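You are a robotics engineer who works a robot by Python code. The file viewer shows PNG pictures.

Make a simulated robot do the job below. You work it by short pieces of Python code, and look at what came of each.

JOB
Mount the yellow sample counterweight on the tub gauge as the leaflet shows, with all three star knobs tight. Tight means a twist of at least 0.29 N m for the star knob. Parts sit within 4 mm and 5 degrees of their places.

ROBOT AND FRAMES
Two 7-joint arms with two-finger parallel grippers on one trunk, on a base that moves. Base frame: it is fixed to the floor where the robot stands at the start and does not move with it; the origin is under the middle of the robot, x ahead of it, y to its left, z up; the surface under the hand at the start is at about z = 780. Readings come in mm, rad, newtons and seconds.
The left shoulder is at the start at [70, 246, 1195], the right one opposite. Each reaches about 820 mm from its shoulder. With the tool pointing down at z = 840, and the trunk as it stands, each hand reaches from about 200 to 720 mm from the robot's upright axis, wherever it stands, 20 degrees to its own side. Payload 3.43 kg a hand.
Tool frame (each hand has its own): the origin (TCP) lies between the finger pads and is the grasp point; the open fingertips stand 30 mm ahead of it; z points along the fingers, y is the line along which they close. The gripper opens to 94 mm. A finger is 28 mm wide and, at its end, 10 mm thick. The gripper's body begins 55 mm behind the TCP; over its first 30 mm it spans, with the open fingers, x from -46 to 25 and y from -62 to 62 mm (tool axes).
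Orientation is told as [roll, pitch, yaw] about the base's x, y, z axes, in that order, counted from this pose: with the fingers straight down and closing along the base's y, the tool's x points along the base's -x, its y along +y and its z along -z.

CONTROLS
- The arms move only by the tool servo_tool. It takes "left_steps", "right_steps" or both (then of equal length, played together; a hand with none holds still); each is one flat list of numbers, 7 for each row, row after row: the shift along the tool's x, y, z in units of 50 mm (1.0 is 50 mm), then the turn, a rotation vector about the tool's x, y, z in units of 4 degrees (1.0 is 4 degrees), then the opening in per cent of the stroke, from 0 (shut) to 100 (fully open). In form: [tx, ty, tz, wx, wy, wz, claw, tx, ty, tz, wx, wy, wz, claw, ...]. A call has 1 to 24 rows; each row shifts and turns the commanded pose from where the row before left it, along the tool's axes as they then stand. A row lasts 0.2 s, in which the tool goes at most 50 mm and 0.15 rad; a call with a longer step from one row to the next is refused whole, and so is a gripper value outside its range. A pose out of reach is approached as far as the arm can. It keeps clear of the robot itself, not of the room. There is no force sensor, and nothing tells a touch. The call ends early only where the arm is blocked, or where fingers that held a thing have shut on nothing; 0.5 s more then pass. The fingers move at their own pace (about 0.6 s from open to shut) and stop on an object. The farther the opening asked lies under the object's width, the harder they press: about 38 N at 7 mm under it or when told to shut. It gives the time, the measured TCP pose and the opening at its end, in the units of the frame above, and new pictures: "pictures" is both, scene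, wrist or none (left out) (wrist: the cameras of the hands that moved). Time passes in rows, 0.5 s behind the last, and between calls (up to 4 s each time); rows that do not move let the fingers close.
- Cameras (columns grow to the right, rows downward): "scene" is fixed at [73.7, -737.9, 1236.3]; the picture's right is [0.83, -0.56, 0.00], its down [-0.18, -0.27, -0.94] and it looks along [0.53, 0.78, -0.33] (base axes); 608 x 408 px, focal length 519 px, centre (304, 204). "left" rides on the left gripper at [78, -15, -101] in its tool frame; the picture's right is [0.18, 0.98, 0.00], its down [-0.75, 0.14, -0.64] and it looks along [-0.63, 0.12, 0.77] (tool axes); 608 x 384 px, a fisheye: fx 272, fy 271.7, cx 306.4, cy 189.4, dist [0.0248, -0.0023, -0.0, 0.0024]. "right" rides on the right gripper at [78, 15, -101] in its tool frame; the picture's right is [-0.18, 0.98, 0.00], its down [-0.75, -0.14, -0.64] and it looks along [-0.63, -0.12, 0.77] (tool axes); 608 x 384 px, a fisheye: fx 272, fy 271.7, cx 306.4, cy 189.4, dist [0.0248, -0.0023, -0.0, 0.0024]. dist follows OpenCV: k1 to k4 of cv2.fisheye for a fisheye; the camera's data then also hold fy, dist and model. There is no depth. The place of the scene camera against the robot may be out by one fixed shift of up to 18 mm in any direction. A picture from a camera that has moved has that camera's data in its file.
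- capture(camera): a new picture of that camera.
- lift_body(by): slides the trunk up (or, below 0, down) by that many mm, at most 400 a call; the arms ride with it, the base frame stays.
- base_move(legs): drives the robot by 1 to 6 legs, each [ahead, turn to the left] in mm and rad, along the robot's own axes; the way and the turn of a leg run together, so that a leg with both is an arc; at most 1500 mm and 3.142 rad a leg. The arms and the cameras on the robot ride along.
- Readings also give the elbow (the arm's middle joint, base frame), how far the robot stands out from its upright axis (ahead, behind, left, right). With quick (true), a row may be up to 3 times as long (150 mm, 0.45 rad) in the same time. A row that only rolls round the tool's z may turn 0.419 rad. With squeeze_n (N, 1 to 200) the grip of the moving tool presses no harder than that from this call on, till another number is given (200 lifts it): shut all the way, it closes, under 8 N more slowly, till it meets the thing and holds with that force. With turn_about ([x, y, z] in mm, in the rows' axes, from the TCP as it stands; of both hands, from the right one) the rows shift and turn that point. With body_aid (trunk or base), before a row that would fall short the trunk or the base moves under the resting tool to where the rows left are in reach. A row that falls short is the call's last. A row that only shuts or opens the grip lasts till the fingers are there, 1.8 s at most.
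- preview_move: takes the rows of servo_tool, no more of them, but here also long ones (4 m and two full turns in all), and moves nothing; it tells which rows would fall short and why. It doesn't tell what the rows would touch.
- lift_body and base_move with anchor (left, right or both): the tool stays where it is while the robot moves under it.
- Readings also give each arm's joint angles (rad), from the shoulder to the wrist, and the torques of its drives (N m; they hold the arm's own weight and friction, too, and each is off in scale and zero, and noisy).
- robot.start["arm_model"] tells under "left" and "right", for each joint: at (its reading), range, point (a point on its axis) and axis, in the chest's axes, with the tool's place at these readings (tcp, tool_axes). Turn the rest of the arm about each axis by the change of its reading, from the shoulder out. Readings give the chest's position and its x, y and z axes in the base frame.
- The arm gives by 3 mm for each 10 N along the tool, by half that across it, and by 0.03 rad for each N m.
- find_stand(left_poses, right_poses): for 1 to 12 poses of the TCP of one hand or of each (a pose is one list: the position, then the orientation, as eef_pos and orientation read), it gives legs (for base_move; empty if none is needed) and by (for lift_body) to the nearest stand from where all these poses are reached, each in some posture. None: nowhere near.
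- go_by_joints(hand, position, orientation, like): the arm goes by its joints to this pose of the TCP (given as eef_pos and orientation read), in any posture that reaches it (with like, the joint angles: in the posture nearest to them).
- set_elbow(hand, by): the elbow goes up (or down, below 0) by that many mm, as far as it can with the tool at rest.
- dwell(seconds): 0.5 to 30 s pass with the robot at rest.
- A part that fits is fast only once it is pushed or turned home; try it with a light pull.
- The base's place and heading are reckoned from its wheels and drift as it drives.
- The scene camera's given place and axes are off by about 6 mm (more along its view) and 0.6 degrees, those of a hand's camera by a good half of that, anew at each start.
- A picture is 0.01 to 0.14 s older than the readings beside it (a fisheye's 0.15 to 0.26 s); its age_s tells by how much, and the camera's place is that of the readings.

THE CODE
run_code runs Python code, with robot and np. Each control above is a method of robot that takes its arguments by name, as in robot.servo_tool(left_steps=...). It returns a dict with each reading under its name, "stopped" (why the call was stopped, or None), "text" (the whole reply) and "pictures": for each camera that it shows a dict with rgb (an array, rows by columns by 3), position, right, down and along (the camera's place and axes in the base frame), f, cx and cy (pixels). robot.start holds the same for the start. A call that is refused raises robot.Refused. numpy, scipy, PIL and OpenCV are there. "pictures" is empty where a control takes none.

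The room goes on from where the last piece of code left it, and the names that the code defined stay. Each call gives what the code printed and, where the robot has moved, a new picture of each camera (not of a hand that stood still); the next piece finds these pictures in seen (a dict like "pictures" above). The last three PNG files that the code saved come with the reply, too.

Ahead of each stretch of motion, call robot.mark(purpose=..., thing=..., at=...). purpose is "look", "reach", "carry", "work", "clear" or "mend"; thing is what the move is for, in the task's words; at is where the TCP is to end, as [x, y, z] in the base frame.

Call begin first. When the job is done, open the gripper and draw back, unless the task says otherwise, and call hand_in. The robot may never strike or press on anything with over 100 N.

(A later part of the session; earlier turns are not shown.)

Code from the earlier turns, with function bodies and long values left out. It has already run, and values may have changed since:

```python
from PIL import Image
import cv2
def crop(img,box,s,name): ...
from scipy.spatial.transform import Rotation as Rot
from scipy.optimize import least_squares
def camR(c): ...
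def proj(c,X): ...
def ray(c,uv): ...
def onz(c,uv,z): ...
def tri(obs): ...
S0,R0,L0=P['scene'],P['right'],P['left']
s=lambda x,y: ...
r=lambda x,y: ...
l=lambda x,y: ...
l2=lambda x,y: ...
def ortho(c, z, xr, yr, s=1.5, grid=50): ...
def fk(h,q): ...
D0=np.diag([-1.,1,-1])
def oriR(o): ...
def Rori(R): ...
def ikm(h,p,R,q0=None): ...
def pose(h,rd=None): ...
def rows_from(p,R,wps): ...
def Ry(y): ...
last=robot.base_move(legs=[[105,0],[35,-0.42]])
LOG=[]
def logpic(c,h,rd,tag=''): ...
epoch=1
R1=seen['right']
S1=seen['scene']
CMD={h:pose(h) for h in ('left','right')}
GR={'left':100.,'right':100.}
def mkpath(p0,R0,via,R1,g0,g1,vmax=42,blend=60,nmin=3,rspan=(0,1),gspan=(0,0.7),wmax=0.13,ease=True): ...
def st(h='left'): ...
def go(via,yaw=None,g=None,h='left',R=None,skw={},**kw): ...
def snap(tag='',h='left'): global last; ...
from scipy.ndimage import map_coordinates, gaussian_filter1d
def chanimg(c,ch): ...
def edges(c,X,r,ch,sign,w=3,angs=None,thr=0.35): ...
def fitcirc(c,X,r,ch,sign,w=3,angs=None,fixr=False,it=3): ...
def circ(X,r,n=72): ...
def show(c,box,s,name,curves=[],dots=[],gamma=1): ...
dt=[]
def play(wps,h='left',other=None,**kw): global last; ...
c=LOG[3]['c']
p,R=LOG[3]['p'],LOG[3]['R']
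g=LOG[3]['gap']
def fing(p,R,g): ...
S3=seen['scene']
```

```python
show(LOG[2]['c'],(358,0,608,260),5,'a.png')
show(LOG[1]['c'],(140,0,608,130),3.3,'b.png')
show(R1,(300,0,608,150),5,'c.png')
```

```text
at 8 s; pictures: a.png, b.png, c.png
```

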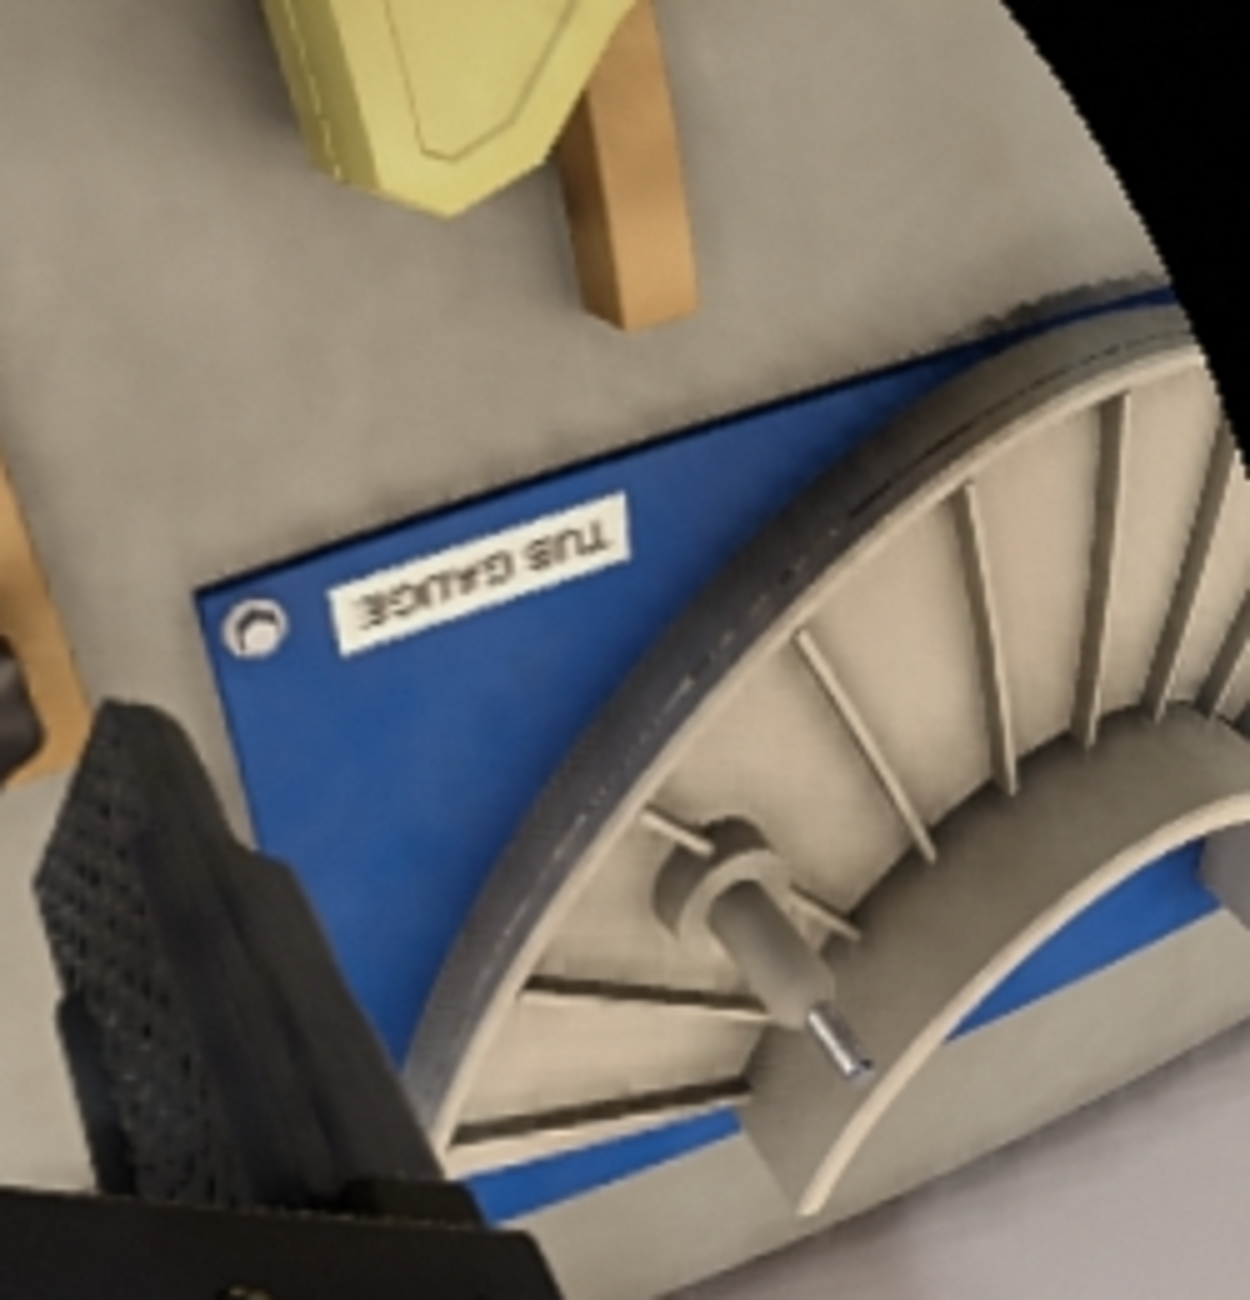

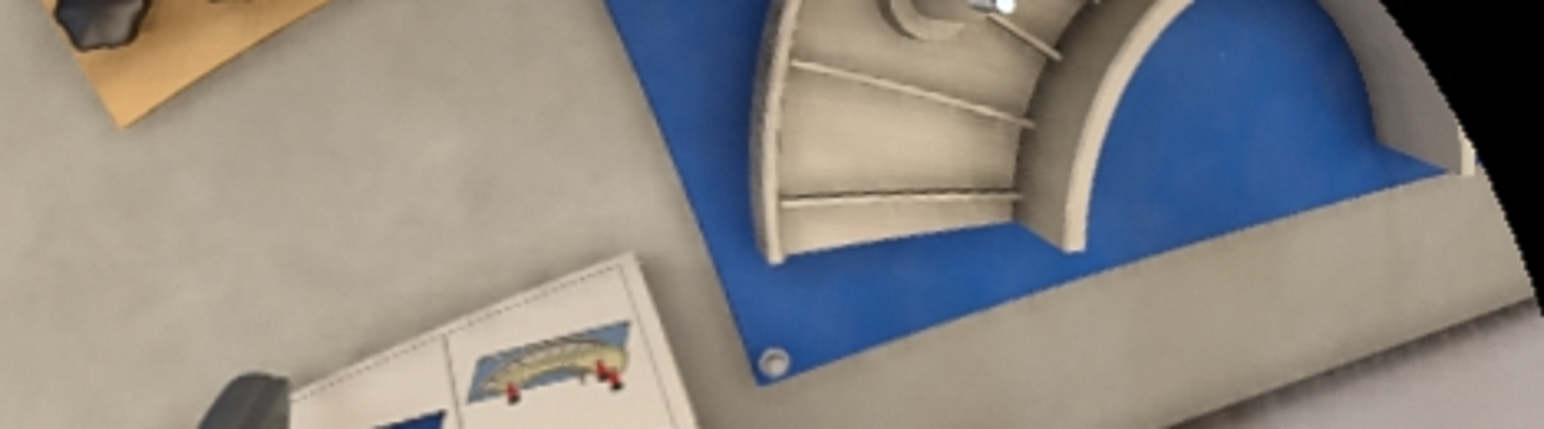

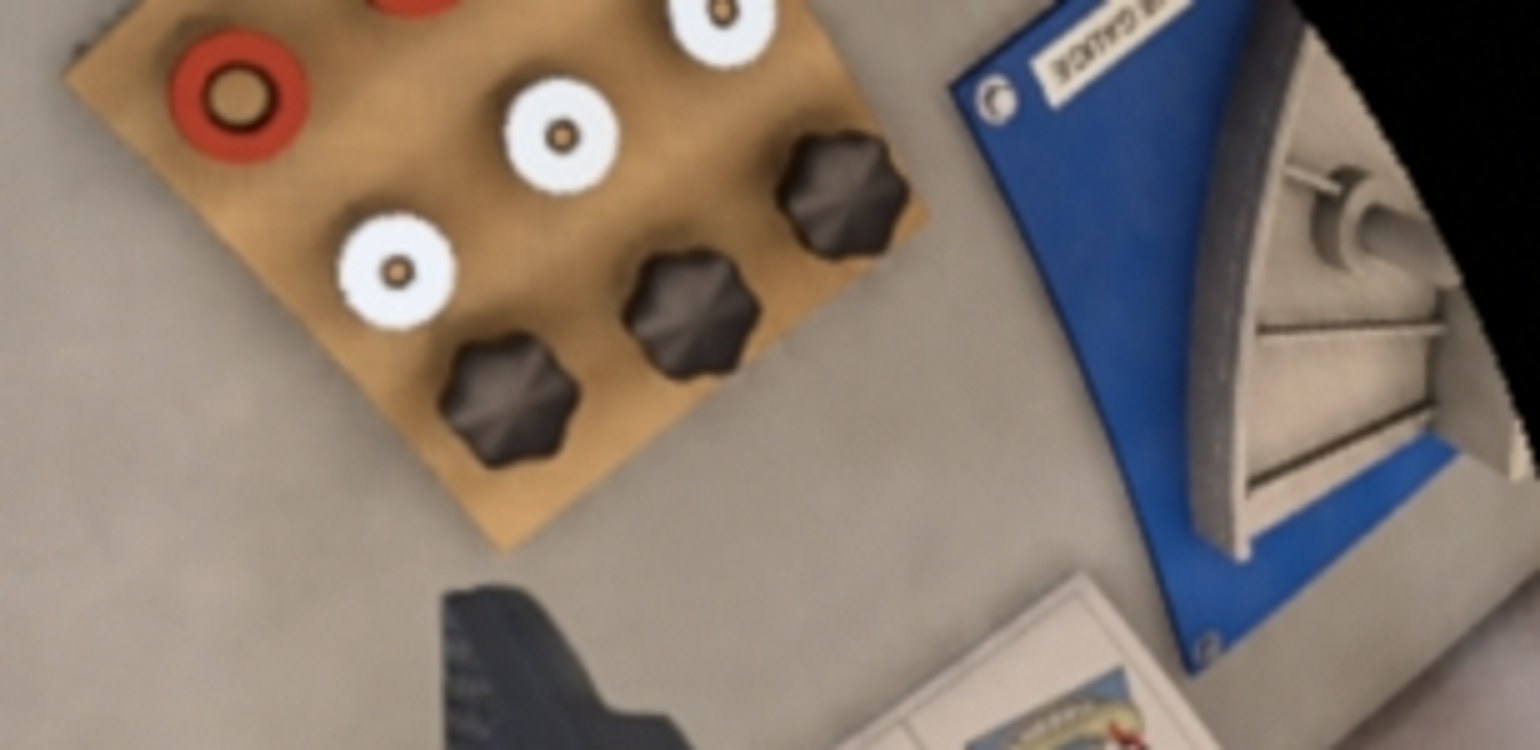

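```python
OBS=[]  # (view, name, uv, sigma)
def add(view,box,s,d,sig=0.4):
    for k,v in d.items():
        OBS[:]=[o for o in OBS if not(o[0]==view and o[1]==k)]
        OBS.append((view,k,np.array(box[:2])+np.array(v[:2])/s,v[2] if len(v)>2 else sig))
add('S',(50,130),4,dict(A=(963,196),B=(597,97),C=(651,63),hA=(586,454),hB=(229,289),hC=(321,233),wall=(1087,203,.7),pl1=(962,526,.6),rim=(1229,331,.7)))
add('S',(215,245),7,dict(r1=(262,309),r2=(461,412),r3=(684,529),w1=(491,220),w2=(690,313),w3=(912,417),t1=(48,406),t2=(672,768),t3=(1324,367)),0.3)
add('R0',(220,0),4,dict(A=(1088,766,.7),r1=(490,241),r2=(324,301),r3=(165,364),w1=(546,404),w2=(390,457),w3=(240,511),hA=(927,159),t1=(536,114),t2=(61,301),t3=(277,703),wall=(1083,869,.7),la=(794,494),lb=(805,530),lc=(962,444),ld=(968,480),k1=(594,552),k2=(447,602),k3=(294,618),bt1=(965,361),bt2=(1004,350),cw1=(868,311)),0.5)
add('R1',(300,0),5,dict(r3=(239,96),w1=(723,9),w2=(562,136),w3=(397,271),t2=(63,76),t3=(506,554),t4=(930,214),la=(1029,64),lb=(1053,110),pl1=(950,89),k1=(846,197),k2=(693,316),k3=(510,402),rim=(1242,560),pl2=(1192,679)),0.5)
add(0,(170,0),4,dict(A=(327,595,.6),B=(1193,598,.6),C=(1234,758,.6),hC=(1278,116),pl1=(33,218),wall=(426,797),la=(102,229),lb=(109,275),lc=(306,208),ld=(310,256),bt1=(285,94),bt2=(343,92),pl3=(1353,269)))
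add(0,(20,0),4,dict(w1=(440,81),w2=(319,117),w3=(215,154),t3=(253,367),t4=(570,303),k1=(464,248,.6),k2=(345,275,.6)))
add(1,(140,0),3.3,dict(t3=(123,129),pl2=(759,387),wall=(1075,251),rim=(775,264)),0.5)
add(2,(145,0),5,dict(r1=(748,132),r2=(445,282),r3=(189,434),w1=(893,444),w2=(609,565),t2=(35,347),t3=(503,995),k1=(1016,727,.6),k2=(749,824,.6)),0.3)
add(2,(358,0),5,dict(A=(859,1070,.5),pl1=(196,596),la=(327,590),lb=(342,658),lc=(625,491),ld=(630,558),wall=(810,1215),bt1=(624,334),bt2=(698,311),cw1=(450,218),cw2=(381,194,.7)))
add(3,(120,30),4.5,dict(r1=(833,396),r3=(191,694),w1=(998,723),w2=(672,832),t1=(932,52),t2=(20,552)),0.3)
add(3,(408,10),4,dict(A=(580,1177,.5),la=(184,786),lb=(191,835),lc=(456,682),ld=(449,735),wall=(508,1203,.6),bt1=(497,570),bt2=(560,543),cw1=(402,549),cw2=(340,531,.7),hA=(555,231)))
# finger corners in the hand picture: (tool xyz, uv)
FO=[]
def addf(gap,box,s,d):
    for (sx,sy),v in d.items(): FO.append((np.array([14*sx,gap/2*sy,30.]),np.array(box)+np.array(v)/s))
addf(64.1,(120,30),4.5,{(1,-1):(604,396),(1,1):(1126,485),(-1,1):(1066,660),(-1,-1):(592,590)})
addf(74.0,(358,0),5,{(1,1):(103,698),(-1,1):(32,884)})
addf(94.3,(170,0),4,{(1,-1):(230,457),(-1,-1):(228,622),(1,1):(897,571),(-1,1):(837,712)})
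FIX={'S':S0,'R0':R0,'R1':R1}
def withpose(c,p,Rc):
    d=dict(c);d['position']=p;d['right'],d['down'],d['along']=Rc;return d
def expm(v): return Rot.from_rotvec(v).as_matrix()
from scipy.sparse import lil_matrix
PT={};SAMEZ=[['r1','r2','r3'],['w1','w2','w3'],['k1','k2','k3'],['t1','t2','t3','t4'],['la','lb','lc','ld'],['pl1','pl2','pl3'],['A','B','C'],['hA','hB','hC'],['bt1','bt2']]
SAMEXY=[]
def BA(ref=None,verbose=True,wc=0.5):
    global HE,VIEW,TOOL,EP,HN,PT,COV
    ref=epoch if ref is None else ref
    tn=np.mean([L['R'].T@(L['c']['position']-L['p']) for L in LOG],0)
    Rn=Rot.from_matrix([L['R'].T@camR(L['c']).T for L in LOG]).mean().as_matrix();HN=(tn,Rn)
    from collections import Counter
    cnt=Counter(o[1] for o in OBS);names=[n for n in cnt if cnt[n]>1 or any(n in g for g in SAMEZ)]
    obs=[o for o in OBS if o[1] in names];views=list(dict.fromkeys(o[0] for o in obs))
    eps=sorted({LOG[v]['epoch'] for v in views if v not in FIX}-{ref})
    meas={v:toolmeas(LOG[v],wc) for v in views if v not in FIX}
    iv={v:6+6*i for i,v in enumerate(views)};k=6+6*len(views)
    ie={e:k+3*i for i,e in enumerate(eps)};k+=3*len(eps)
    ip={n:k+3*i for i,n in enumerate(names)};N=k+3*len(names)
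    x0=np.zeros(N);cam=lambda v:FIX[v] if v in FIX else LOG[v]['c']
    for n in names:
        oo=[(cam(o[0]),o[2]) for o in obs if o[1]==n]
        x0[ip[n]:ip[n]+3]=PT[n] if n in PT else (tri(oo)[0] if len(oo)>1 else onz(*oo[0],850)[0])
    byv={v:[o for o in obs if o[0]==v] for v in views}
    idx={v:np.array([ip[o[1]] for o in byv[v]])[:,None]+np.arange(3) for v in views}
    UV={v:np.array([o[2] for o in byv[v]]) for v in views};SG={v:np.array([o[3] for o in byv[v]])[:,None] for v in views}
    FX=np.array([f[0] for f in FO]);FU=np.array([f[1] for f in FO])
    def state(x):
        th,Rh=tn+x[:3],expm(x[3:6]/1000)@Rn;V={};T={}
        for v in views:
            d=x[iv[v]:iv[v]+6]
            if v in FIX: V[v]=withpose(FIX[v],FIX[v]['position']+d[:3],(expm(d[3:]/1000)@camR(FIX[v]).T).T)
            else:
                p,R=meas[v];p=p+d[:3];R=expm(d[3:]/1000)@R;e=LOG[v]['epoch']
                if e!=ref:
                    q=x[ie[e]:ie[e]+3];Re=expm([0,0,q[2]/1000]);p=Re@p+[q[0],q[1],0];R=Re@R
                T[v]=(p,R);V[v]=withpose(LOG[v]['c'],p+R@th,(R@Rh).T)
        return (th,Rh),V,T
    def f(x):
        (th,Rh),V,T=state(x);r=[]
        for v in views: r.append(((proj(V[v],x[idx[v]])-UV[v])/SG[v]).ravel())
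        r.append(((proj(withpose(L0,th,Rh.T),FX)-FU)/[0.7,1.5]).ravel())
        r+=[x[:3]/2.5,x[3:6]/5]
        for v in views:
            d=x[iv[v]:iv[v]+6];r.append(d/([12,12,12,10,10,10] if v=='S' else [4,4,4,7,7,7] if v in FIX else PSIG))
        for e in eps: r.append(x[ie[e]:ie[e]+3]/[6,6,15])
        for g in SAMEZ:
            z=np.array([x[ip[n]+2] for n in g if n in ip])
            if len(z)>1:r.append((z-z.mean())/0.15)
        for a,b in SAMEXY:
            if a in ip and b in ip: r.append((x[ip[a]:ip[a]+2]-x[ip[b]:ip[b]+2])/0.1)
        return np.concatenate(r)
    o=least_squares(f,x0,loss='soft_l1',f_scale=2,max_nfev=25)
    x=o.x;HE,VIEW,TOOL=state(x);sd=np.sqrt(np.diag(np.linalg.pinv(o.jac.T@o.jac)))
    PT.update({n:x[ip[n]:ip[n]+3].copy() for n in names});EP={e:x[ie[e]:ie[e]+3] for e in eps}
    COV={n:sd[ip[n]:ip[n]+3] for n in names}
    print('cost',round(o.cost,1),'n',len(o.fun)-N,'HE',HE[0],x[3:6],'sd',sd[:6],'nom',tn,'EP',EP)
    for v in views:
        e=proj(VIEW[v],x[idx[v]])-UV[v]
        if verbose or v in views[-3:]: print(v,x[iv[v]:iv[v]+6],'rms',round(np.sqrt((e**2).mean()),2),[(b[1],a.round(1).tolist()) for a,b in zip(e,byv[v]) if np.linalg.norm(a)>2.5*b[3]])
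    if verbose:
        for n in names: print(n,PT[n],COV[n])
PSIG=[.5,.5,.5,1.2,1.2,1.2]
def toolmeas(L,wc=0.5):
    tn,Rn=HN;Rc=Rot.from_matrix(camR(L['c']).T@Rn.T).as_matrix()
    R=Rot.from_matrix([Rc,L['R']]).mean([wc,1-wc]).as_matrix()
    return wc*(L['c']['position']-Rc@tn)+(1-wc)*L['p'],R
BA()
```

```text
cost 188.3 n 184 HE [  78.33  -15.81 -102.55] [1.4  2.19 2.66] sd [0.52 0.41 0.54 1.91 2.68 2.6 ] nom [ 78.77 -13.71 -99.96] EP {0: array([ 0.33, -1.83,  3.41])}
S [ 0.12 -5.41 -5.36  0.27  1.53  3.06] rms 0.84 [('pl1', [-1.0, -4.5])]
R0 [ 0.7   2.63 -3.76 -0.43 -0.74  3.7 ] rms 0.41 [('hA', [-1.3, -0.4])]
R1 [-1.6   1.71  0.44  2.34 -1.76 -3.72] rms 0.56 [('pl1', [1.8, -0.9]), ('pl2', [1.3, 0.8])]
0 [ 0.02 -0.19 -0.8  -1.94  0.12  1.29] rms 2.0 [('pl1', [-5.3, -0.8]), ('pl3', [-11.0, -1.4])]
1 [-0.59  0.06  0.17  0.26  0.88 -0.03] rms 0.38 []
2 [ 0.59  0.63  1.06  1.74 -0.25 -0.96] rms 0.42 [('pl1', [0.1, 2.2])]
3 [ 1.79  0.22  1.    0.12 -0.63 -0.6 ] rms 0.23 []
A [679.92 204.71 898.67] [1.52 1.34 1.33]
B [607.65 545.42 898.72] [1.99 2.4  1.34]
C [680.48 617.74 898.73] [2.31 3.02 1.34]
hA [409.99 108.06 843.21] [0.94 1.71 1.78]
hB [334.85 446.1  843.23] [2.05 4.86 1.78]
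hC [413.85 528.47 843.2 ] [1.86 2.23 1.78]
wall [803.58 256.13 863.82] [1.53 1.31 1.54]
pl1 [571.22  39.47 799.12] [1.53 1.33 3.99]
rim [805.94 115.26 820.99] [1.68 1.29 2.2 ]
r1 [436.83 -55.28 811.65] [0.76 0.51 1.28]
r2 [ 450.53 -122.85  811.67] [0.81 0.67 1.28]
r3 [ 464.03 -191.55  811.67] [0.86 0.85 1.28]
w1 [510.25 -40.99 808.03] [0.82 0.51 1.28]
w2 [ 523.75 -109.54  808.08] [0.87 0.62 1.28]
w3 [ 537.5  -177.7   808.08] [1.01 0.88 1.28]
t1 [392.24 -29.61 789.06] [0.81 0.56 1.34]
t2 [ 432.5  -233.36  789.11] [0.92 0.99 1.33]
t3 [ 657.16 -189.46  789.1 ] [1.24 0.97 1.34]
la [578.48  77.88 787.95] [1.01 0.75 1.38]
lb [599.31  82.86 787.99] [1.07 0.79 1.38]
lc [560.73 166.55 787.93] [1.05 0.97 1.38]
ld [581.42 170.76 787.96] [1.1  0.99 1.38]
k1 [584.33 -26.33 812.73] [1.14 0.75 1.66]
k2 [597.96 -95.53 812.74] [1.2  0.8  1.66]
k3 [ 594.38 -165.75  812.72] [1.35 1.01 1.67]
bt1 [512.5  155.81 799.82] [1.   0.93 1.39]
bt2 [508.09 177.85 799.77] [1.02 0.98 1.38]
cw1 [472.67  89.71 836.73] [0.96 0.96 1.56]
t4 [615.69  14.42 789.13] [1.21 1.19 1.34]
pl2 [882.21 101.82 798.9 ] [2.73 1.52 3.99]
pl3 [465.51 606.34 798.66] [18.06 45.91  4.  ]
cw2 [468.15  76.37 833.64] [1.35 1.42 2.29]
at 8 s; pictures: none, as the robot has not moved
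```

```python
PT['pl3']=onz(VIEW[0],[170+1353/4,269/4],788)[0];PT['pl1'][2]=788;PT['pl2'][2]=788
BA()
def cyl(X,r,z0,z1): return [circ([X[0],X[1],z0],r),circ([X[0],X[1],z1],r)]
X=PT['r1'];W=PT['w1'];K=PT['k3'];A=PT['A']
show(VIEW[3],(200,60,420,240),6,'a.png',curves=fing(*TOOL[3],64.1)+cyl(X,20,X[2]-10,X[2])+[circ(X,11),circ(W,18),circ(W,5)],gamma=.7)
show(withpose(S3,VIEW['S']['position'],camR(VIEW['S'])),(225,165,395,345),7,'b.png',curves=fing(*TOOL[3],64.1)+cyl(X,20,X[2]-10,X[2])+cyl(PT['w3'],18,W[2]-4,W[2])+cyl(K,22,K[2]-12,K[2])+cyl(A,21,815,828)+cyl(A,9.5,828,868)+cyl(A,4,878,A[2]),gamma=.7)
```

```text
cost 41.1 n 184 HE [  77.21  -16.07 -102.6 ] [ 0.16 11.04  2.34] sd [0.51 0.39 0.53 1.72 2.65 2.54] nom [ 78.77 -13.71 -99.96] EP {0: array([ 1.71, -2.05,  5.18])}
S [ 0.15 -9.06 -9.34  1.72  2.23  5.9 ] rms 0.26 []
R0 [ 0.63  1.93 -3.4   0.69  4.82  3.48] rms 0.33 []
R1 [-0.65  1.07 -1.58  1.86  3.85 -3.15] rms 0.27 []
0 [ 0.01 -0.01  0.11  0.22  0.18  0.09] rms 0.27 []
1 [-0.13 -0.15  0.1  -0.48  0.33  0.13] rms 0.23 []
2 [0.02 0.11 0.12 0.62 0.08 0.  ] rms 0.17 []
3 [ 0.1   0.02 -0.25 -0.13  0.01 -0.12] rms 0.18 []
A [680.69 206.56 894.54] [1.38 1.2  1.15]
B [607.79 551.84 894.54] [1.91 2.02 1.16]
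C [681.53 626.19 894.54] [2.22 2.45 1.17]
hA [409.97 113.59 836.52] [0.79 1.37 1.45]
hB [334.   457.31 836.52] [1.93 4.36 1.46]
hC [411.32 536.51 836.52] [1.74 1.81 1.45]
wall [803.37 257.93 860.15] [1.43 1.18 1.35]
pl1 [574.66  43.84 781.34] [0.95 0.72 1.35]
rim [806.04 116.96 814.84] [1.57 1.25 1.97]
r1 [435.48 -55.57 807.67] [0.6  0.48 1.03]
r2 [ 449.1  -123.71  807.68] [0.68 0.61 1.03]
r3 [ 462.75 -192.73  807.69] [0.72 0.76 1.02]
w1 [509.2  -41.05 804.05] [0.71 0.49 1.02]
w2 [ 522.67 -110.02  804.08] [0.76 0.57 1.02]
w3 [ 536.36 -178.54  804.08] [0.91 0.81 1.02]
t1 [390.43 -29.54 784.88] [0.61 0.53 1.07]
t2 [ 430.94 -234.8   784.97] [0.76 0.88 1.06]
t3 [ 656.03 -189.86  784.91] [1.13 0.89 1.06]
la [577.    78.49 784.75] [0.92 0.68 1.12]
lb [597.81  83.4  784.8 ] [0.97 0.72 1.12]
lc [559.37 167.88 784.76] [0.96 0.86 1.12]
ld [580.1  172.07 784.78] [1.01 0.87 1.12]
k1 [582.93 -26.43 809.7 ] [1.05 0.73 1.41]
k2 [596.55 -95.8  809.7 ] [1.1  0.77 1.41]
k3 [ 592.82 -166.47  809.7 ] [1.25 0.96 1.42]
bt1 [510.82 156.81 797.44] [0.9  0.81 1.15]
bt2 [506.41 179.03 797.39] [0.93 0.86 1.15]
cw1 [470.72  89.6  835.37] [0.87 0.9  1.38]
t4 [614.68  14.39 784.95] [1.16 1.05 1.07]
pl2 [889.   105.88 781.34] [1.75 1.35 1.37]
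pl3 [455.64 651.82 781.34] [2.16 2.19 1.37]
cw2 [465.23  75.05 834.11] [1.13 1.22 1.94]
at 8 s; pictures: a.png, b.png
```

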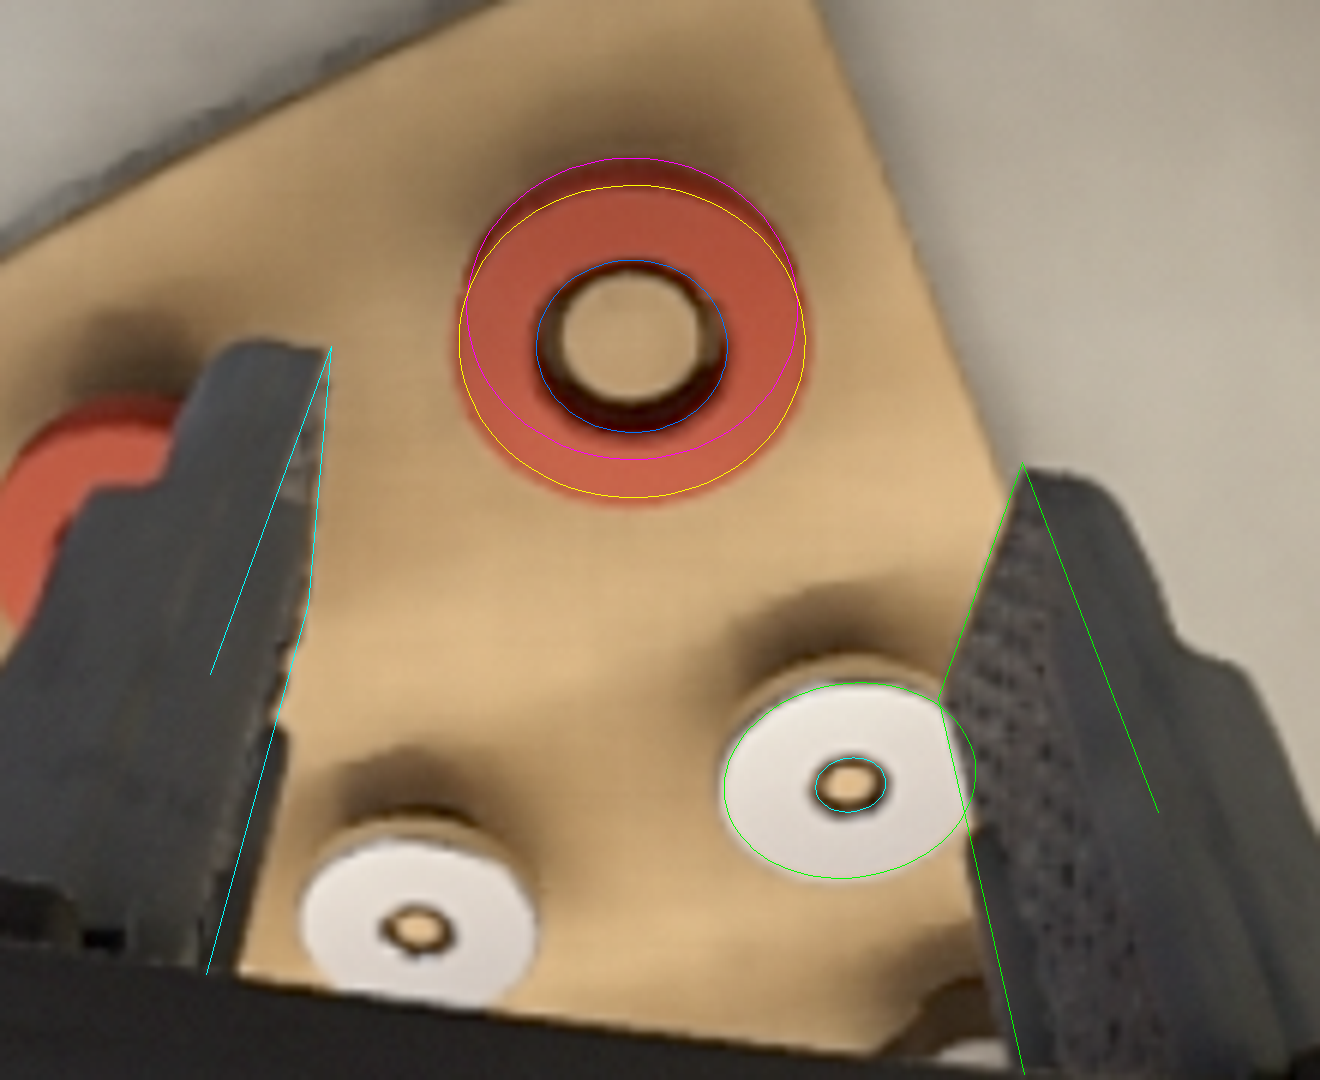

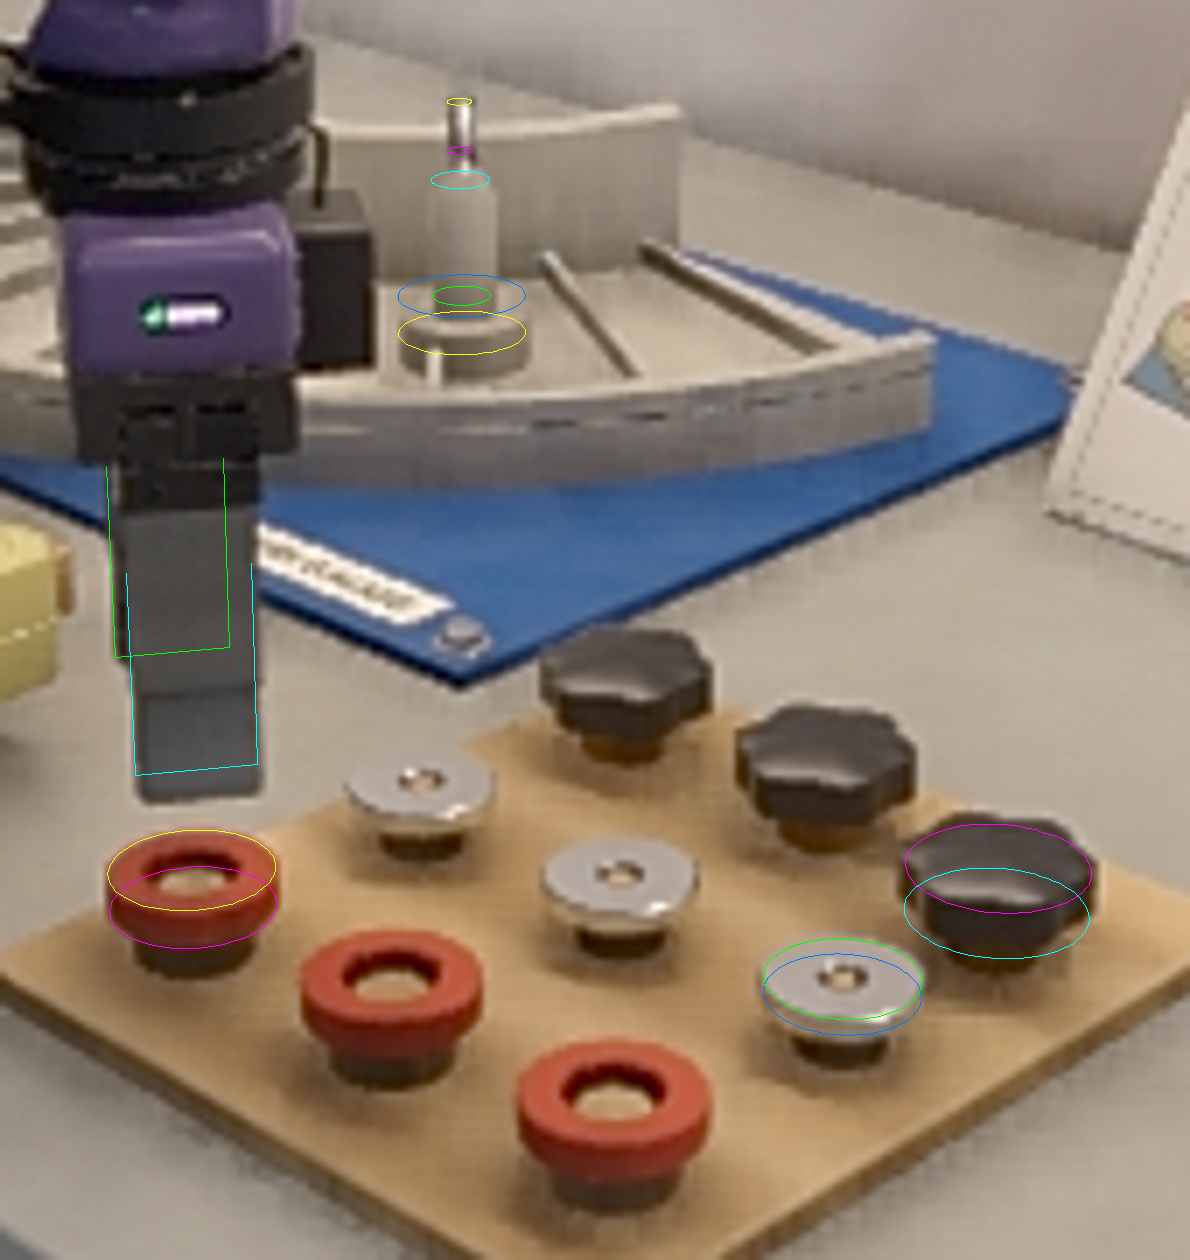

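```python
print(TOOL[3][0],Rori(TOOL[3][1])*1000)
CMD['left']=(CMD['left'][0]+np.array([-1.5,0.0,-0.6]),CMD['left'][1])
def grip(g,n=1,**kw):
    play([(CMD['left'][0],CMD['left'][1],g)]*n,**kw);st()
go([[435.5,-55.6,830.5]],vmax=20)
snap('r1 down')
```

```text
[436.33 -53.26 878.92] [  -0.22    0.48 -411.41]
t 10.2 pos [436.1 -55.  831.3] ori [0.0, 0.001, -0.411] err [0.6 0.6 0.8] rerr mrad [ 0.4   0.92 -1.  ] gap 64.1 
  q [2.152, -0.101, 0.546, 2.238, -1.534, -0.463, 2.173] tau [11.69, 1.89, 4.15, -0.8, 0.34, 0.01, 0.08]
pic 4 r1 down
at 10 s; pictures: scene, left
```

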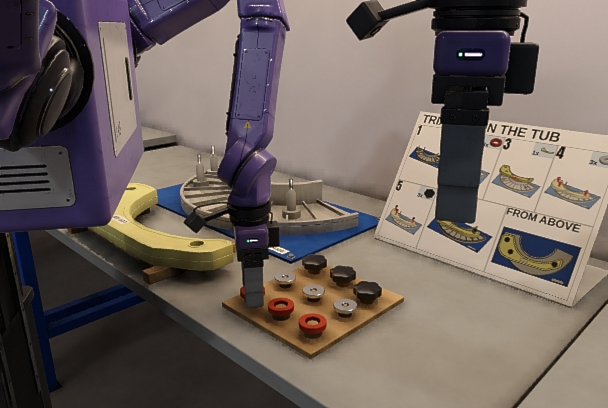

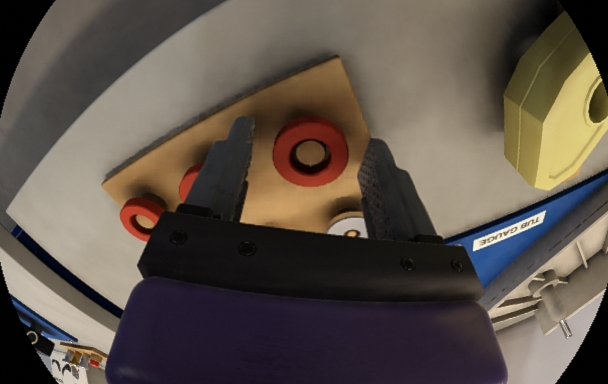

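```python
def V(i):
    if i in VIEW: return VIEW[i]
    p,R=toolmeas(LOG[i]);return withpose(LOG[i]['c'],p+R@HE[0],(R@HE[1]).T)
def TL(i): return TOOL[i] if i in TOOL else toolmeas(LOG[i])
def VT(i):  # camera in a tool-fixed frame with base-like axes (x away from camera, y left, z up), origin TCP
    return withpose(LOG[i]['c'],D0@HE[0],(D0@HE[1]).T)
def SV(c): return withpose(c,VIEW['S']['position'],camR(VIEW['S']))
def addring(i,n,sig=0.2):
    c=V(i);X,r_,E,e=fitcirc(c,PT[n],11.5,'R',1,w=2.2);print(i,n,X,round(r_,2),round(e,2))
    add(i,(0,0),1,{n:proj(c,X)[0]},sig)
for i,n in [(2,'r1'),(2,'r2'),(2,'r3'),(3,'r1'),(3,'r3'),(4,'r1')]: addring(i,n)
show(V(4),(90,40,400,250),5,'a.png',gamma=.7)
show(V(4),(458,130,608,350),5,'b.png',gamma=.7)
S4=seen['scene']
show(S4,(215,270,300,330),14,'c.png',gamma=.7)
grip(0);snap('r1 gripped')
```

```text
2 r1 [435.83 -55.46 807.67] 11.5 0.15
2 r2 [ 449.37 -124.23  807.68] 11.53 0.14
2 r3 [ 462.86 -192.88  807.69] 11.72 0.18
3 r1 [435.81 -55.76 807.67] 11.45 0.08
3 r3 [ 463.37 -193.23  807.69] 11.32 0.14
4 r1 [438.   -55.82 807.67] 11.87 0.26
t 11.4 pos [436.4 -55.4 831.8] ori [0.0, 0.001, -0.411] err [0.9 0.2 1.3] rerr mrad [ 0.4   0.92 -1.  ] gap 40.1 
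  q [2.152, -0.099, 0.548, 2.238, -1.527, -0.463, 2.166] tau [11.1, 2.5, 3.75, -0.16, 0.17, 0.12, 0.19]
pic 5 r1 gripped
at 11 s; pictures: scene, left, a.png, b.png, c.png
```

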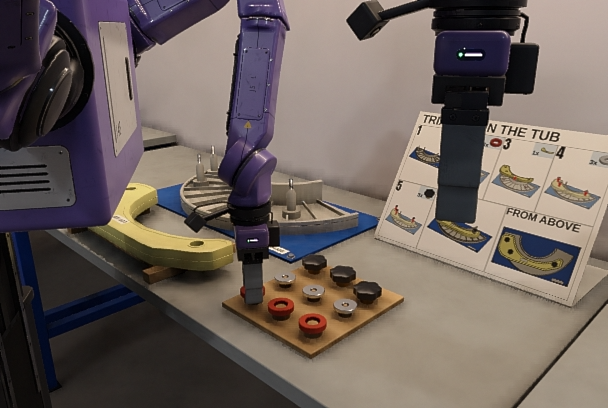

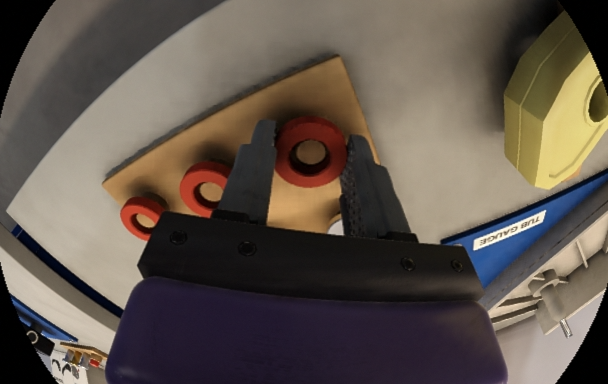

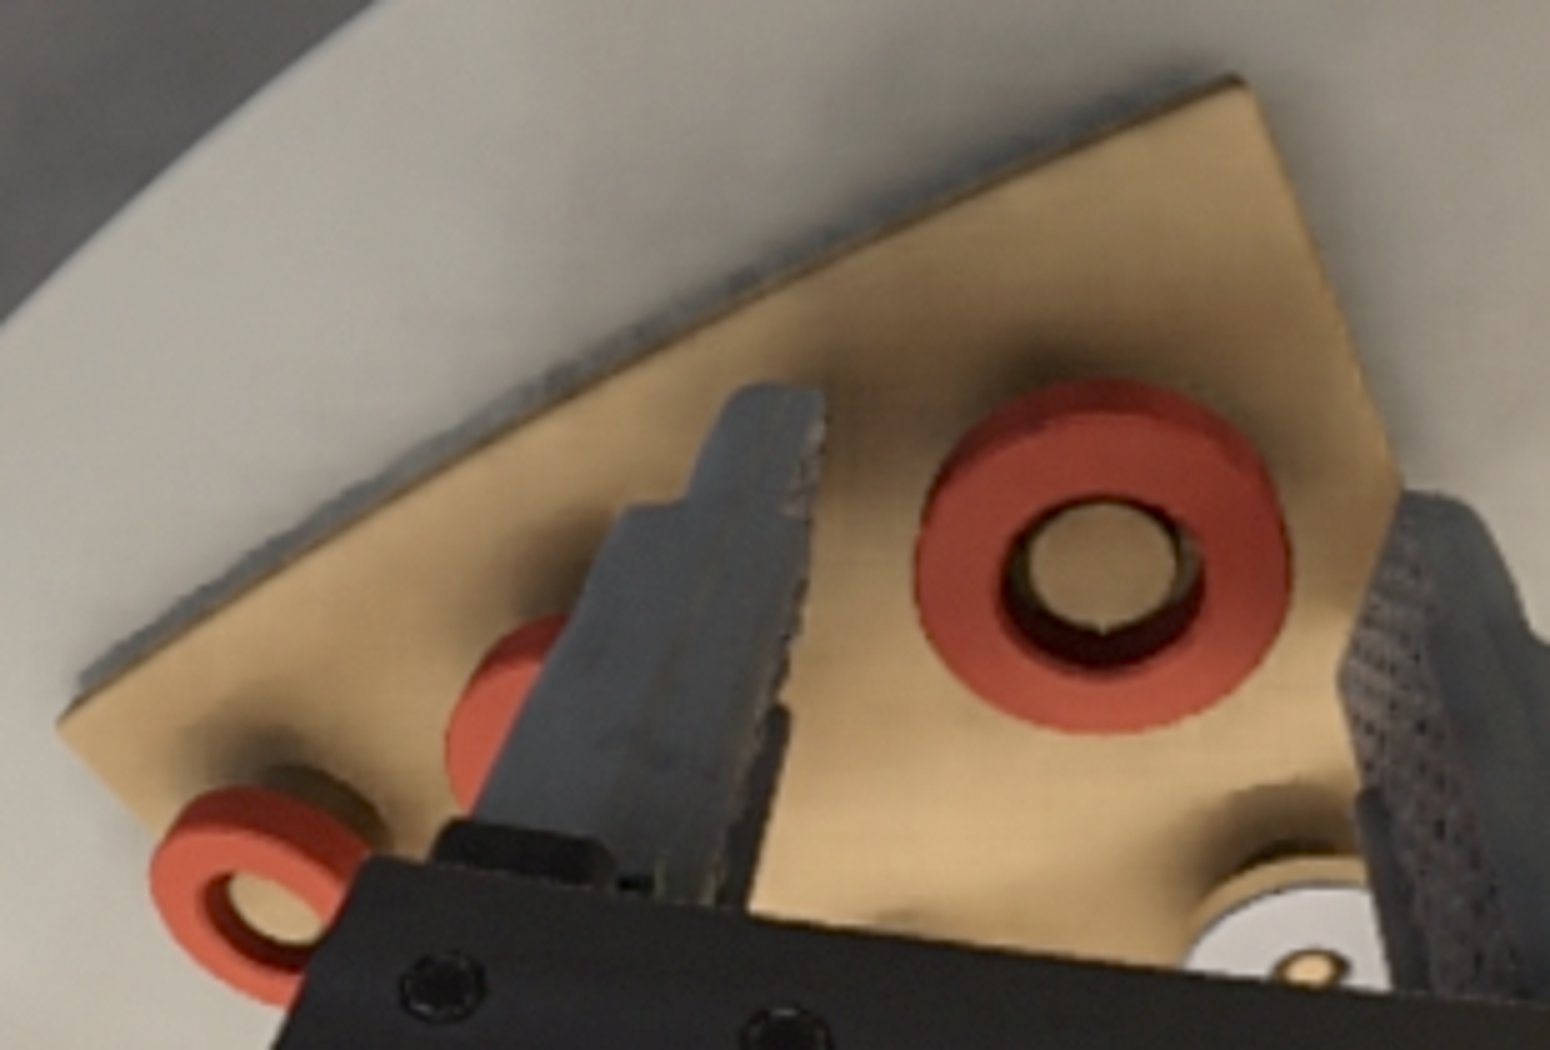

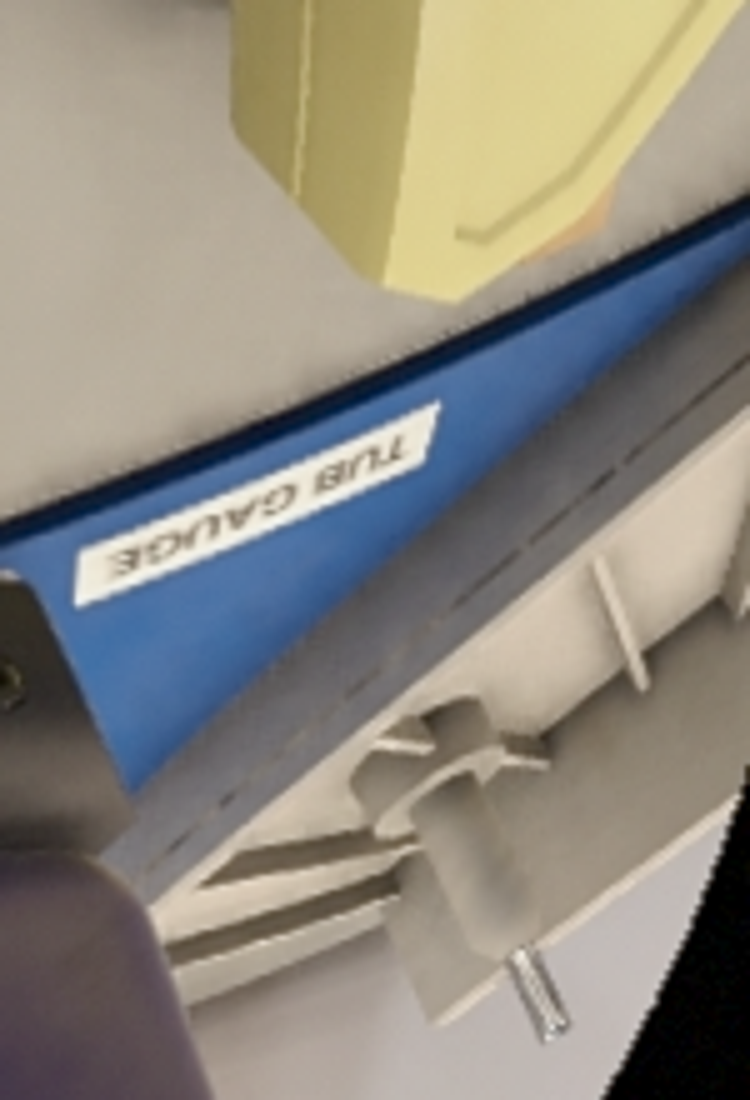

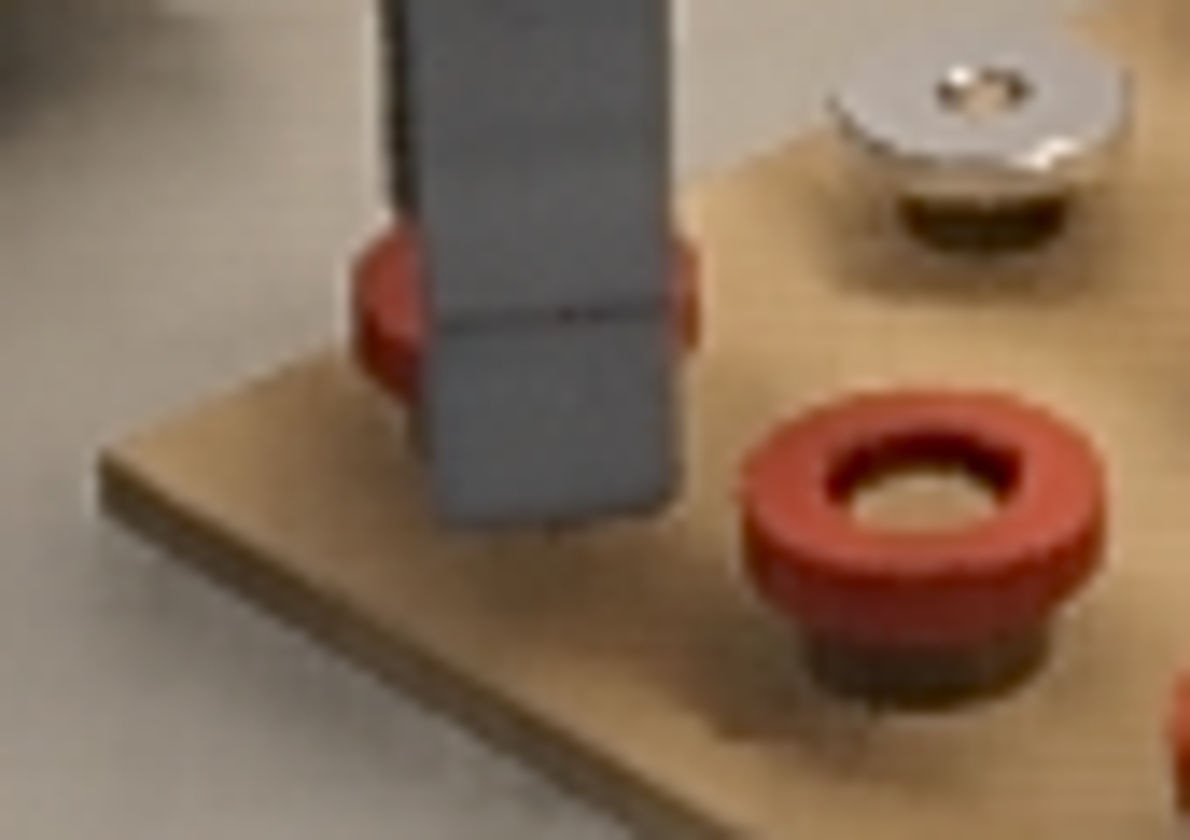

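```python
add(4,(90,40),5,dict(t1=(1244,79),t2=(55,724),w1=(1311,971,.5)),0.3);addring(4,'r1')
add(4,(458,130),5,dict(la=(79,550),lb=(73,611),lc=(442,399),ld=(427,456),A=(555,1032,.5),wall=(438,1024,.7),cw1=(457,302),cw2=(384,288)))
addf(64.1,(90,40),5,{(1,-1):(826,389),(1,1):(1403,488),(-1,1):(1337,680),(-1,-1):(806,606)})
SO=[(3,-1,np.array([225+201/7,165+801/7])),(4,-1,np.array([215+558/14,270+521/14]))]
def BA(ref=None,verbose=True,wc=0.5):
    global HE,VIEW,TOOL,EP,HN,PT,COV,FP
    ref=epoch if ref is None else ref
    tn=np.mean([L['R'].T@(L['c']['position']-L['p']) for L in LOG],0)
    Rn=Rot.from_matrix([L['R'].T@camR(L['c']).T for L in LOG]).mean().as_matrix();HN=(tn,Rn)
    from collections import Counter
    cnt=Counter(o[1] for o in OBS);names=[n for n in cnt if cnt[n]>1 or any(n in g for g in SAMEZ+SAMEXY)]
    obs=[o for o in OBS if o[1] in names];views=list(dict.fromkeys(o[0] for o in obs))
    eps=sorted({LOG[v]['epoch'] for v in views if v not in FIX}-{ref})
    meas={v:toolmeas(LOG[v],wc) for v in views if v not in FIX}
    iv={v:9+6*i for i,v in enumerate(views)};k=9+6*len(views)
    ie={e:k+3*i for i,e in enumerate(eps)};k+=3*len(eps)
    ip={n:k+3*i for i,n in enumerate(names)};N=k+3*len(names)
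    x0=np.zeros(N);x0[:3]=HE[0]-tn;x0[3:6]=1000*Rot.from_matrix(HE[1]@Rn.T).as_rotvec()
    for v in views:
        if v in FIX and v in VIEW: x0[iv[v]:iv[v]+6]=np.r_[VIEW[v]['position']-FIX[v]['position'],1000*Rot.from_matrix(camR(VIEW[v]).T@camR(FIX[v])).as_rotvec()]
    for n in names:
        oo=[(V(o[0]),o[2]) for o in obs if o[1]==n]
        x0[ip[n]:ip[n]+3]=PT[n] if n in PT else (tri(oo)[0] if len(oo)>1 else onz(*oo[0],810)[0])
    byv={v:[o for o in obs if o[0]==v] for v in views}
    idx={v:np.array([ip[o[1]] for o in byv[v]])[:,None]+np.arange(3) for v in views}
    UV={v:np.array([o[2] for o in byv[v]]) for v in views};SG={v:np.array([o[3] for o in byv[v]])[:,None] for v in views}
    FX=np.array([f[0] for f in FO]);FU=np.array([f[1] for f in FO])
    def state(x):
        th,Rh=tn+x[:3],expm(x[3:6]/1000)@Rn;Vv={};T={}
        ds=np.array([x[iv[v]:iv[v]+6] for v in views]);Es=expm(ds[:,3:]/1000)
        Res={e:expm([0,0,x[ie[e]+2]/1000]) for e in eps}
        for v,d,E in zip(views,ds,Es):
            if v in FIX: Vv[v]=withpose(FIX[v],FIX[v]['position']+d[:3],(E@camR(FIX[v]).T).T)
            else:
                p,R=meas[v];p=p+d[:3];R=E@R;e=LOG[v]['epoch']
                if e!=ref:
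                    q=x[ie[e]:ie[e]+3];p=Res[e]@p+[q[0],q[1],0];R=Res[e]@R
                T[v]=(p,R);Vv[v]=withpose(LOG[v]['c'],p+R@th,(R@Rh).T)
        return (th,Rh),Vv,T
    def f(x):
        (th,Rh),Vv,T=state(x);r=[]
        for v in views: r.append(((proj(Vv[v],x[idx[v]])-UV[v])/SG[v]).ravel())
        r.append(((proj(withpose(L0,th,Rh.T),FX+np.sign(FX)*[x[6],x[7],0])-FU)/[0.5,1.2]).ravel())
        for v,sg,uv in SO:
            p,R=T[v];r.append((proj(Vv['S'],p+R@[0,sg*(LOG[v]['gap']/2+10+x[8]),30])[0]-uv)/0.3)
        r+=[x[:3]/2.5,x[3:6]/6,x[6:9]/[1,0.7,0.7]]
        for v in views:
            d=x[iv[v]:iv[v]+6];r.append(d/([12,12,12,10,10,10] if v=='S' else [4,4,4,7,7,7] if v in FIX else PSIG))
        for e in eps: r.append(x[ie[e]:ie[e]+3]/[6,6,15])
        for g in SAMEZ:
            z=np.array([x[ip[n]+2] for n in g if n in ip])
            if len(z)>1:r.append((z-z.mean())/0.15)
        for a,b in SAMEXY:
            if a in ip and b in ip: r.append((x[ip[a]:ip[a]+2]-x[ip[b]:ip[b]+2])/0.1)
        return np.concatenate(r)
    x=x0
    for it in range(7):
        r=f(x);w=(1+(r/2.5)**2)**-0.5 if it>1 else np.ones(len(r))
        if it in (0,1,3): J=np.array([(f(x+1e-3*e)-r)/1e-3 for e in np.eye(N)]).T
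        Jw=J*w[:,None];H=Jw.T@Jw+1e-6*np.eye(N);x=x-np.linalg.solve(H,Jw.T@(r*w))
    r=f(x);HE,VIEW,TOOL=state(x);sd=np.sqrt(np.diag(np.linalg.inv(H)));FP=x[6:9]
    PT.update({n:x[ip[n]:ip[n]+3].copy() for n in names});EP={e:x[ie[e]:ie[e]+3] for e in eps}
    COV={n:sd[ip[n]:ip[n]+3] for n in names}
    print('chi2',round((r**2).sum(),1),'n',len(r)-N,'HE',HE[0],x[3:9],'sd',sd[:6],'nom',tn,'EP',EP)
    for v in views:
        e=proj(VIEW[v],x[idx[v]])-UV[v];bad=[(b[1],a.round(1).tolist()) for a,b in zip(e,byv[v]) if np.linalg.norm(a)>2.8*b[3]]
        if verbose is True or v in views[-3:] or bad: print(v,x[iv[v]:iv[v]+6],'rms',round(np.sqrt((e**2).mean()),2),bad)
    for n in (names if verbose is True else verbose or []): print(n,PT[n],COV[n])
BA(wc=0,verbose=['r1']);BA(wc=1,verbose=['r1']);BA()
```

```text
4 r1 [438.   -55.82 807.67] 11.87 0.26
chi2 136.4 n 220 HE [  77.8   -16.27 -103.69] [-0.36  9.68  2.85 -0.33  0.39  0.36] sd [0.49 0.35 0.63 1.58 2.26 2.33] nom [ 78.71 -14.11 -99.9 ] EP {0: array([ 1.67, -2.81,  5.74])}
2 [ 0.69  0.27  0.59  0.73 -0.55  0.33] rms 0.22 []
3 [ 0.59  0.19 -0.19 -0.24  0.35 -0.01] rms 0.24 []
4 [-0.82 -0.46 -0.49  0.02 -0.67 -0.69] rms 0.37 [('ld', [-0.2, 1.1])]
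r1 [435.39 -55.35 810.65] [0.48 0.34 0.64]
chi2 130.5 n 220 HE [  77.92  -16.34 -103.92] [ 0.36  9.62  1.1  -0.33  0.46  0.34] sd [0.49 0.35 0.62 1.57 2.22 2.32] nom [ 78.71 -14.11 -99.9 ] EP {0: array([ 1.5 , -2.24,  5.11])}
2 [-0.3  -0.01 -0.22  0.73  0.42  0.3 ] rms 0.21 []
3 [0.66 0.01 0.48 0.03 0.32 0.06] rms 0.27 []
4 [-0.22  0.12 -0.37 -0.31 -0.83 -0.45] rms 0.39 [('ld', [-0.2, 1.2])]
r1 [435.67 -55.43 810.68] [0.46 0.33 0.64]
chi2 128.7 n 220 HE [  77.87  -16.31 -103.79] [-0.05  9.54  2.01 -0.33  0.42  0.35] sd [0.49 0.35 0.62 1.57 2.22 2.32] nom [ 78.71 -14.11 -99.9 ] EP {0: array([ 1.57, -2.55,  5.44])}
S [ 2.91 -7.33 -6.61  1.85  5.33  6.72] rms 0.27 []
R0 [ 0.67  2.01 -2.67  1.08  4.16  4.58] rms 0.35 []
R1 [-0.86  1.95 -1.05  2.06  2.98 -3.15] rms 0.28 []
0 [ 0.01 -0.02  0.13  0.16  0.2   0.1 ] rms 0.28 []
1 [-0.27 -0.11  0.07 -0.4   0.63  0.05] rms 0.27 []
2 [ 0.18  0.13  0.15  0.75 -0.12  0.32] rms 0.21 []
3 [ 0.63  0.11  0.12 -0.11  0.34  0.02] rms 0.25 []
4 [-0.5  -0.16 -0.45 -0.15 -0.74 -0.57] rms 0.38 [('ld', [-0.2, 1.2])]
A [680.   206.36 896.46] [1.19 1.01 0.97]
B [607.14 551.21 896.45] [1.82 1.82 1.  ]
C [680.75 625.54 896.45] [2.09 2.23 1.  ]
hA [409.54 112.59 839.48] [0.74 1.25 1.22]
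hB [333.99 456.6  839.47] [1.87 4.28 1.23]
hC [410.96 534.99 839.47] [1.66 1.61 1.22]
wall [802.72 257.76 862.11] [1.27 1.07 1.19]
pl1 [574.2   43.97 783.53] [0.81 0.65 1.13]
rim [805.5  117.24 816.49] [1.43 1.21 1.89]
r1 [435.54 -55.38 810.64] [0.47 0.33 0.64]
r2 [ 449.1  -123.53  810.61] [0.51 0.44 0.64]
r3 [ 462.69 -191.88  810.59] [0.55 0.55 0.64]
w1 [508.81 -40.67 806.34] [0.54 0.39 0.67]
w2 [ 522.33 -109.49  806.39] [0.56 0.45 0.67]
w3 [ 536.13 -177.77  806.39] [0.71 0.68 0.68]
t1 [390.25 -29.15 787.25] [0.52 0.39 0.69]
t2 [ 431.02 -233.71  787.33] [0.62 0.66 0.68]
t3 [ 655.44 -189.11  787.27] [0.85 0.76 0.69]
la [576.54  78.73 786.75] [0.77 0.58 0.86]
lb [597.57  83.21 786.81] [0.81 0.62 0.86]
lc [558.96 167.73 786.75] [0.84 0.74 0.87]
ld [579.37 172.17 786.76] [0.88 0.76 0.87]
k1 [582.45 -26.15 811.91] [0.89 0.66 1.2 ]
k2 [596.04 -95.31 811.91] [0.92 0.69 1.2 ]
k3 [ 592.35 -165.71  811.91] [1.08 0.86 1.21]
bt1 [510.42 156.65 799.58] [0.82 0.72 0.96]
bt2 [506.01 178.81 799.52] [0.84 0.76 0.96]
cw1 [469.89  89.18 838.29] [0.74 0.68 0.91]
t4 [614.19  14.59 787.31] [0.94 0.92 0.7 ]
pl2 [888.2  106.05 783.54] [1.53 1.29 1.15]
pl3 [455.12 650.78 783.53] [2.06 1.96 1.15]
cw2 [463.98  74.01 838.29] [0.89 0.85 1.04]
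at 11 s; pictures: none, as the robot has not moved
```

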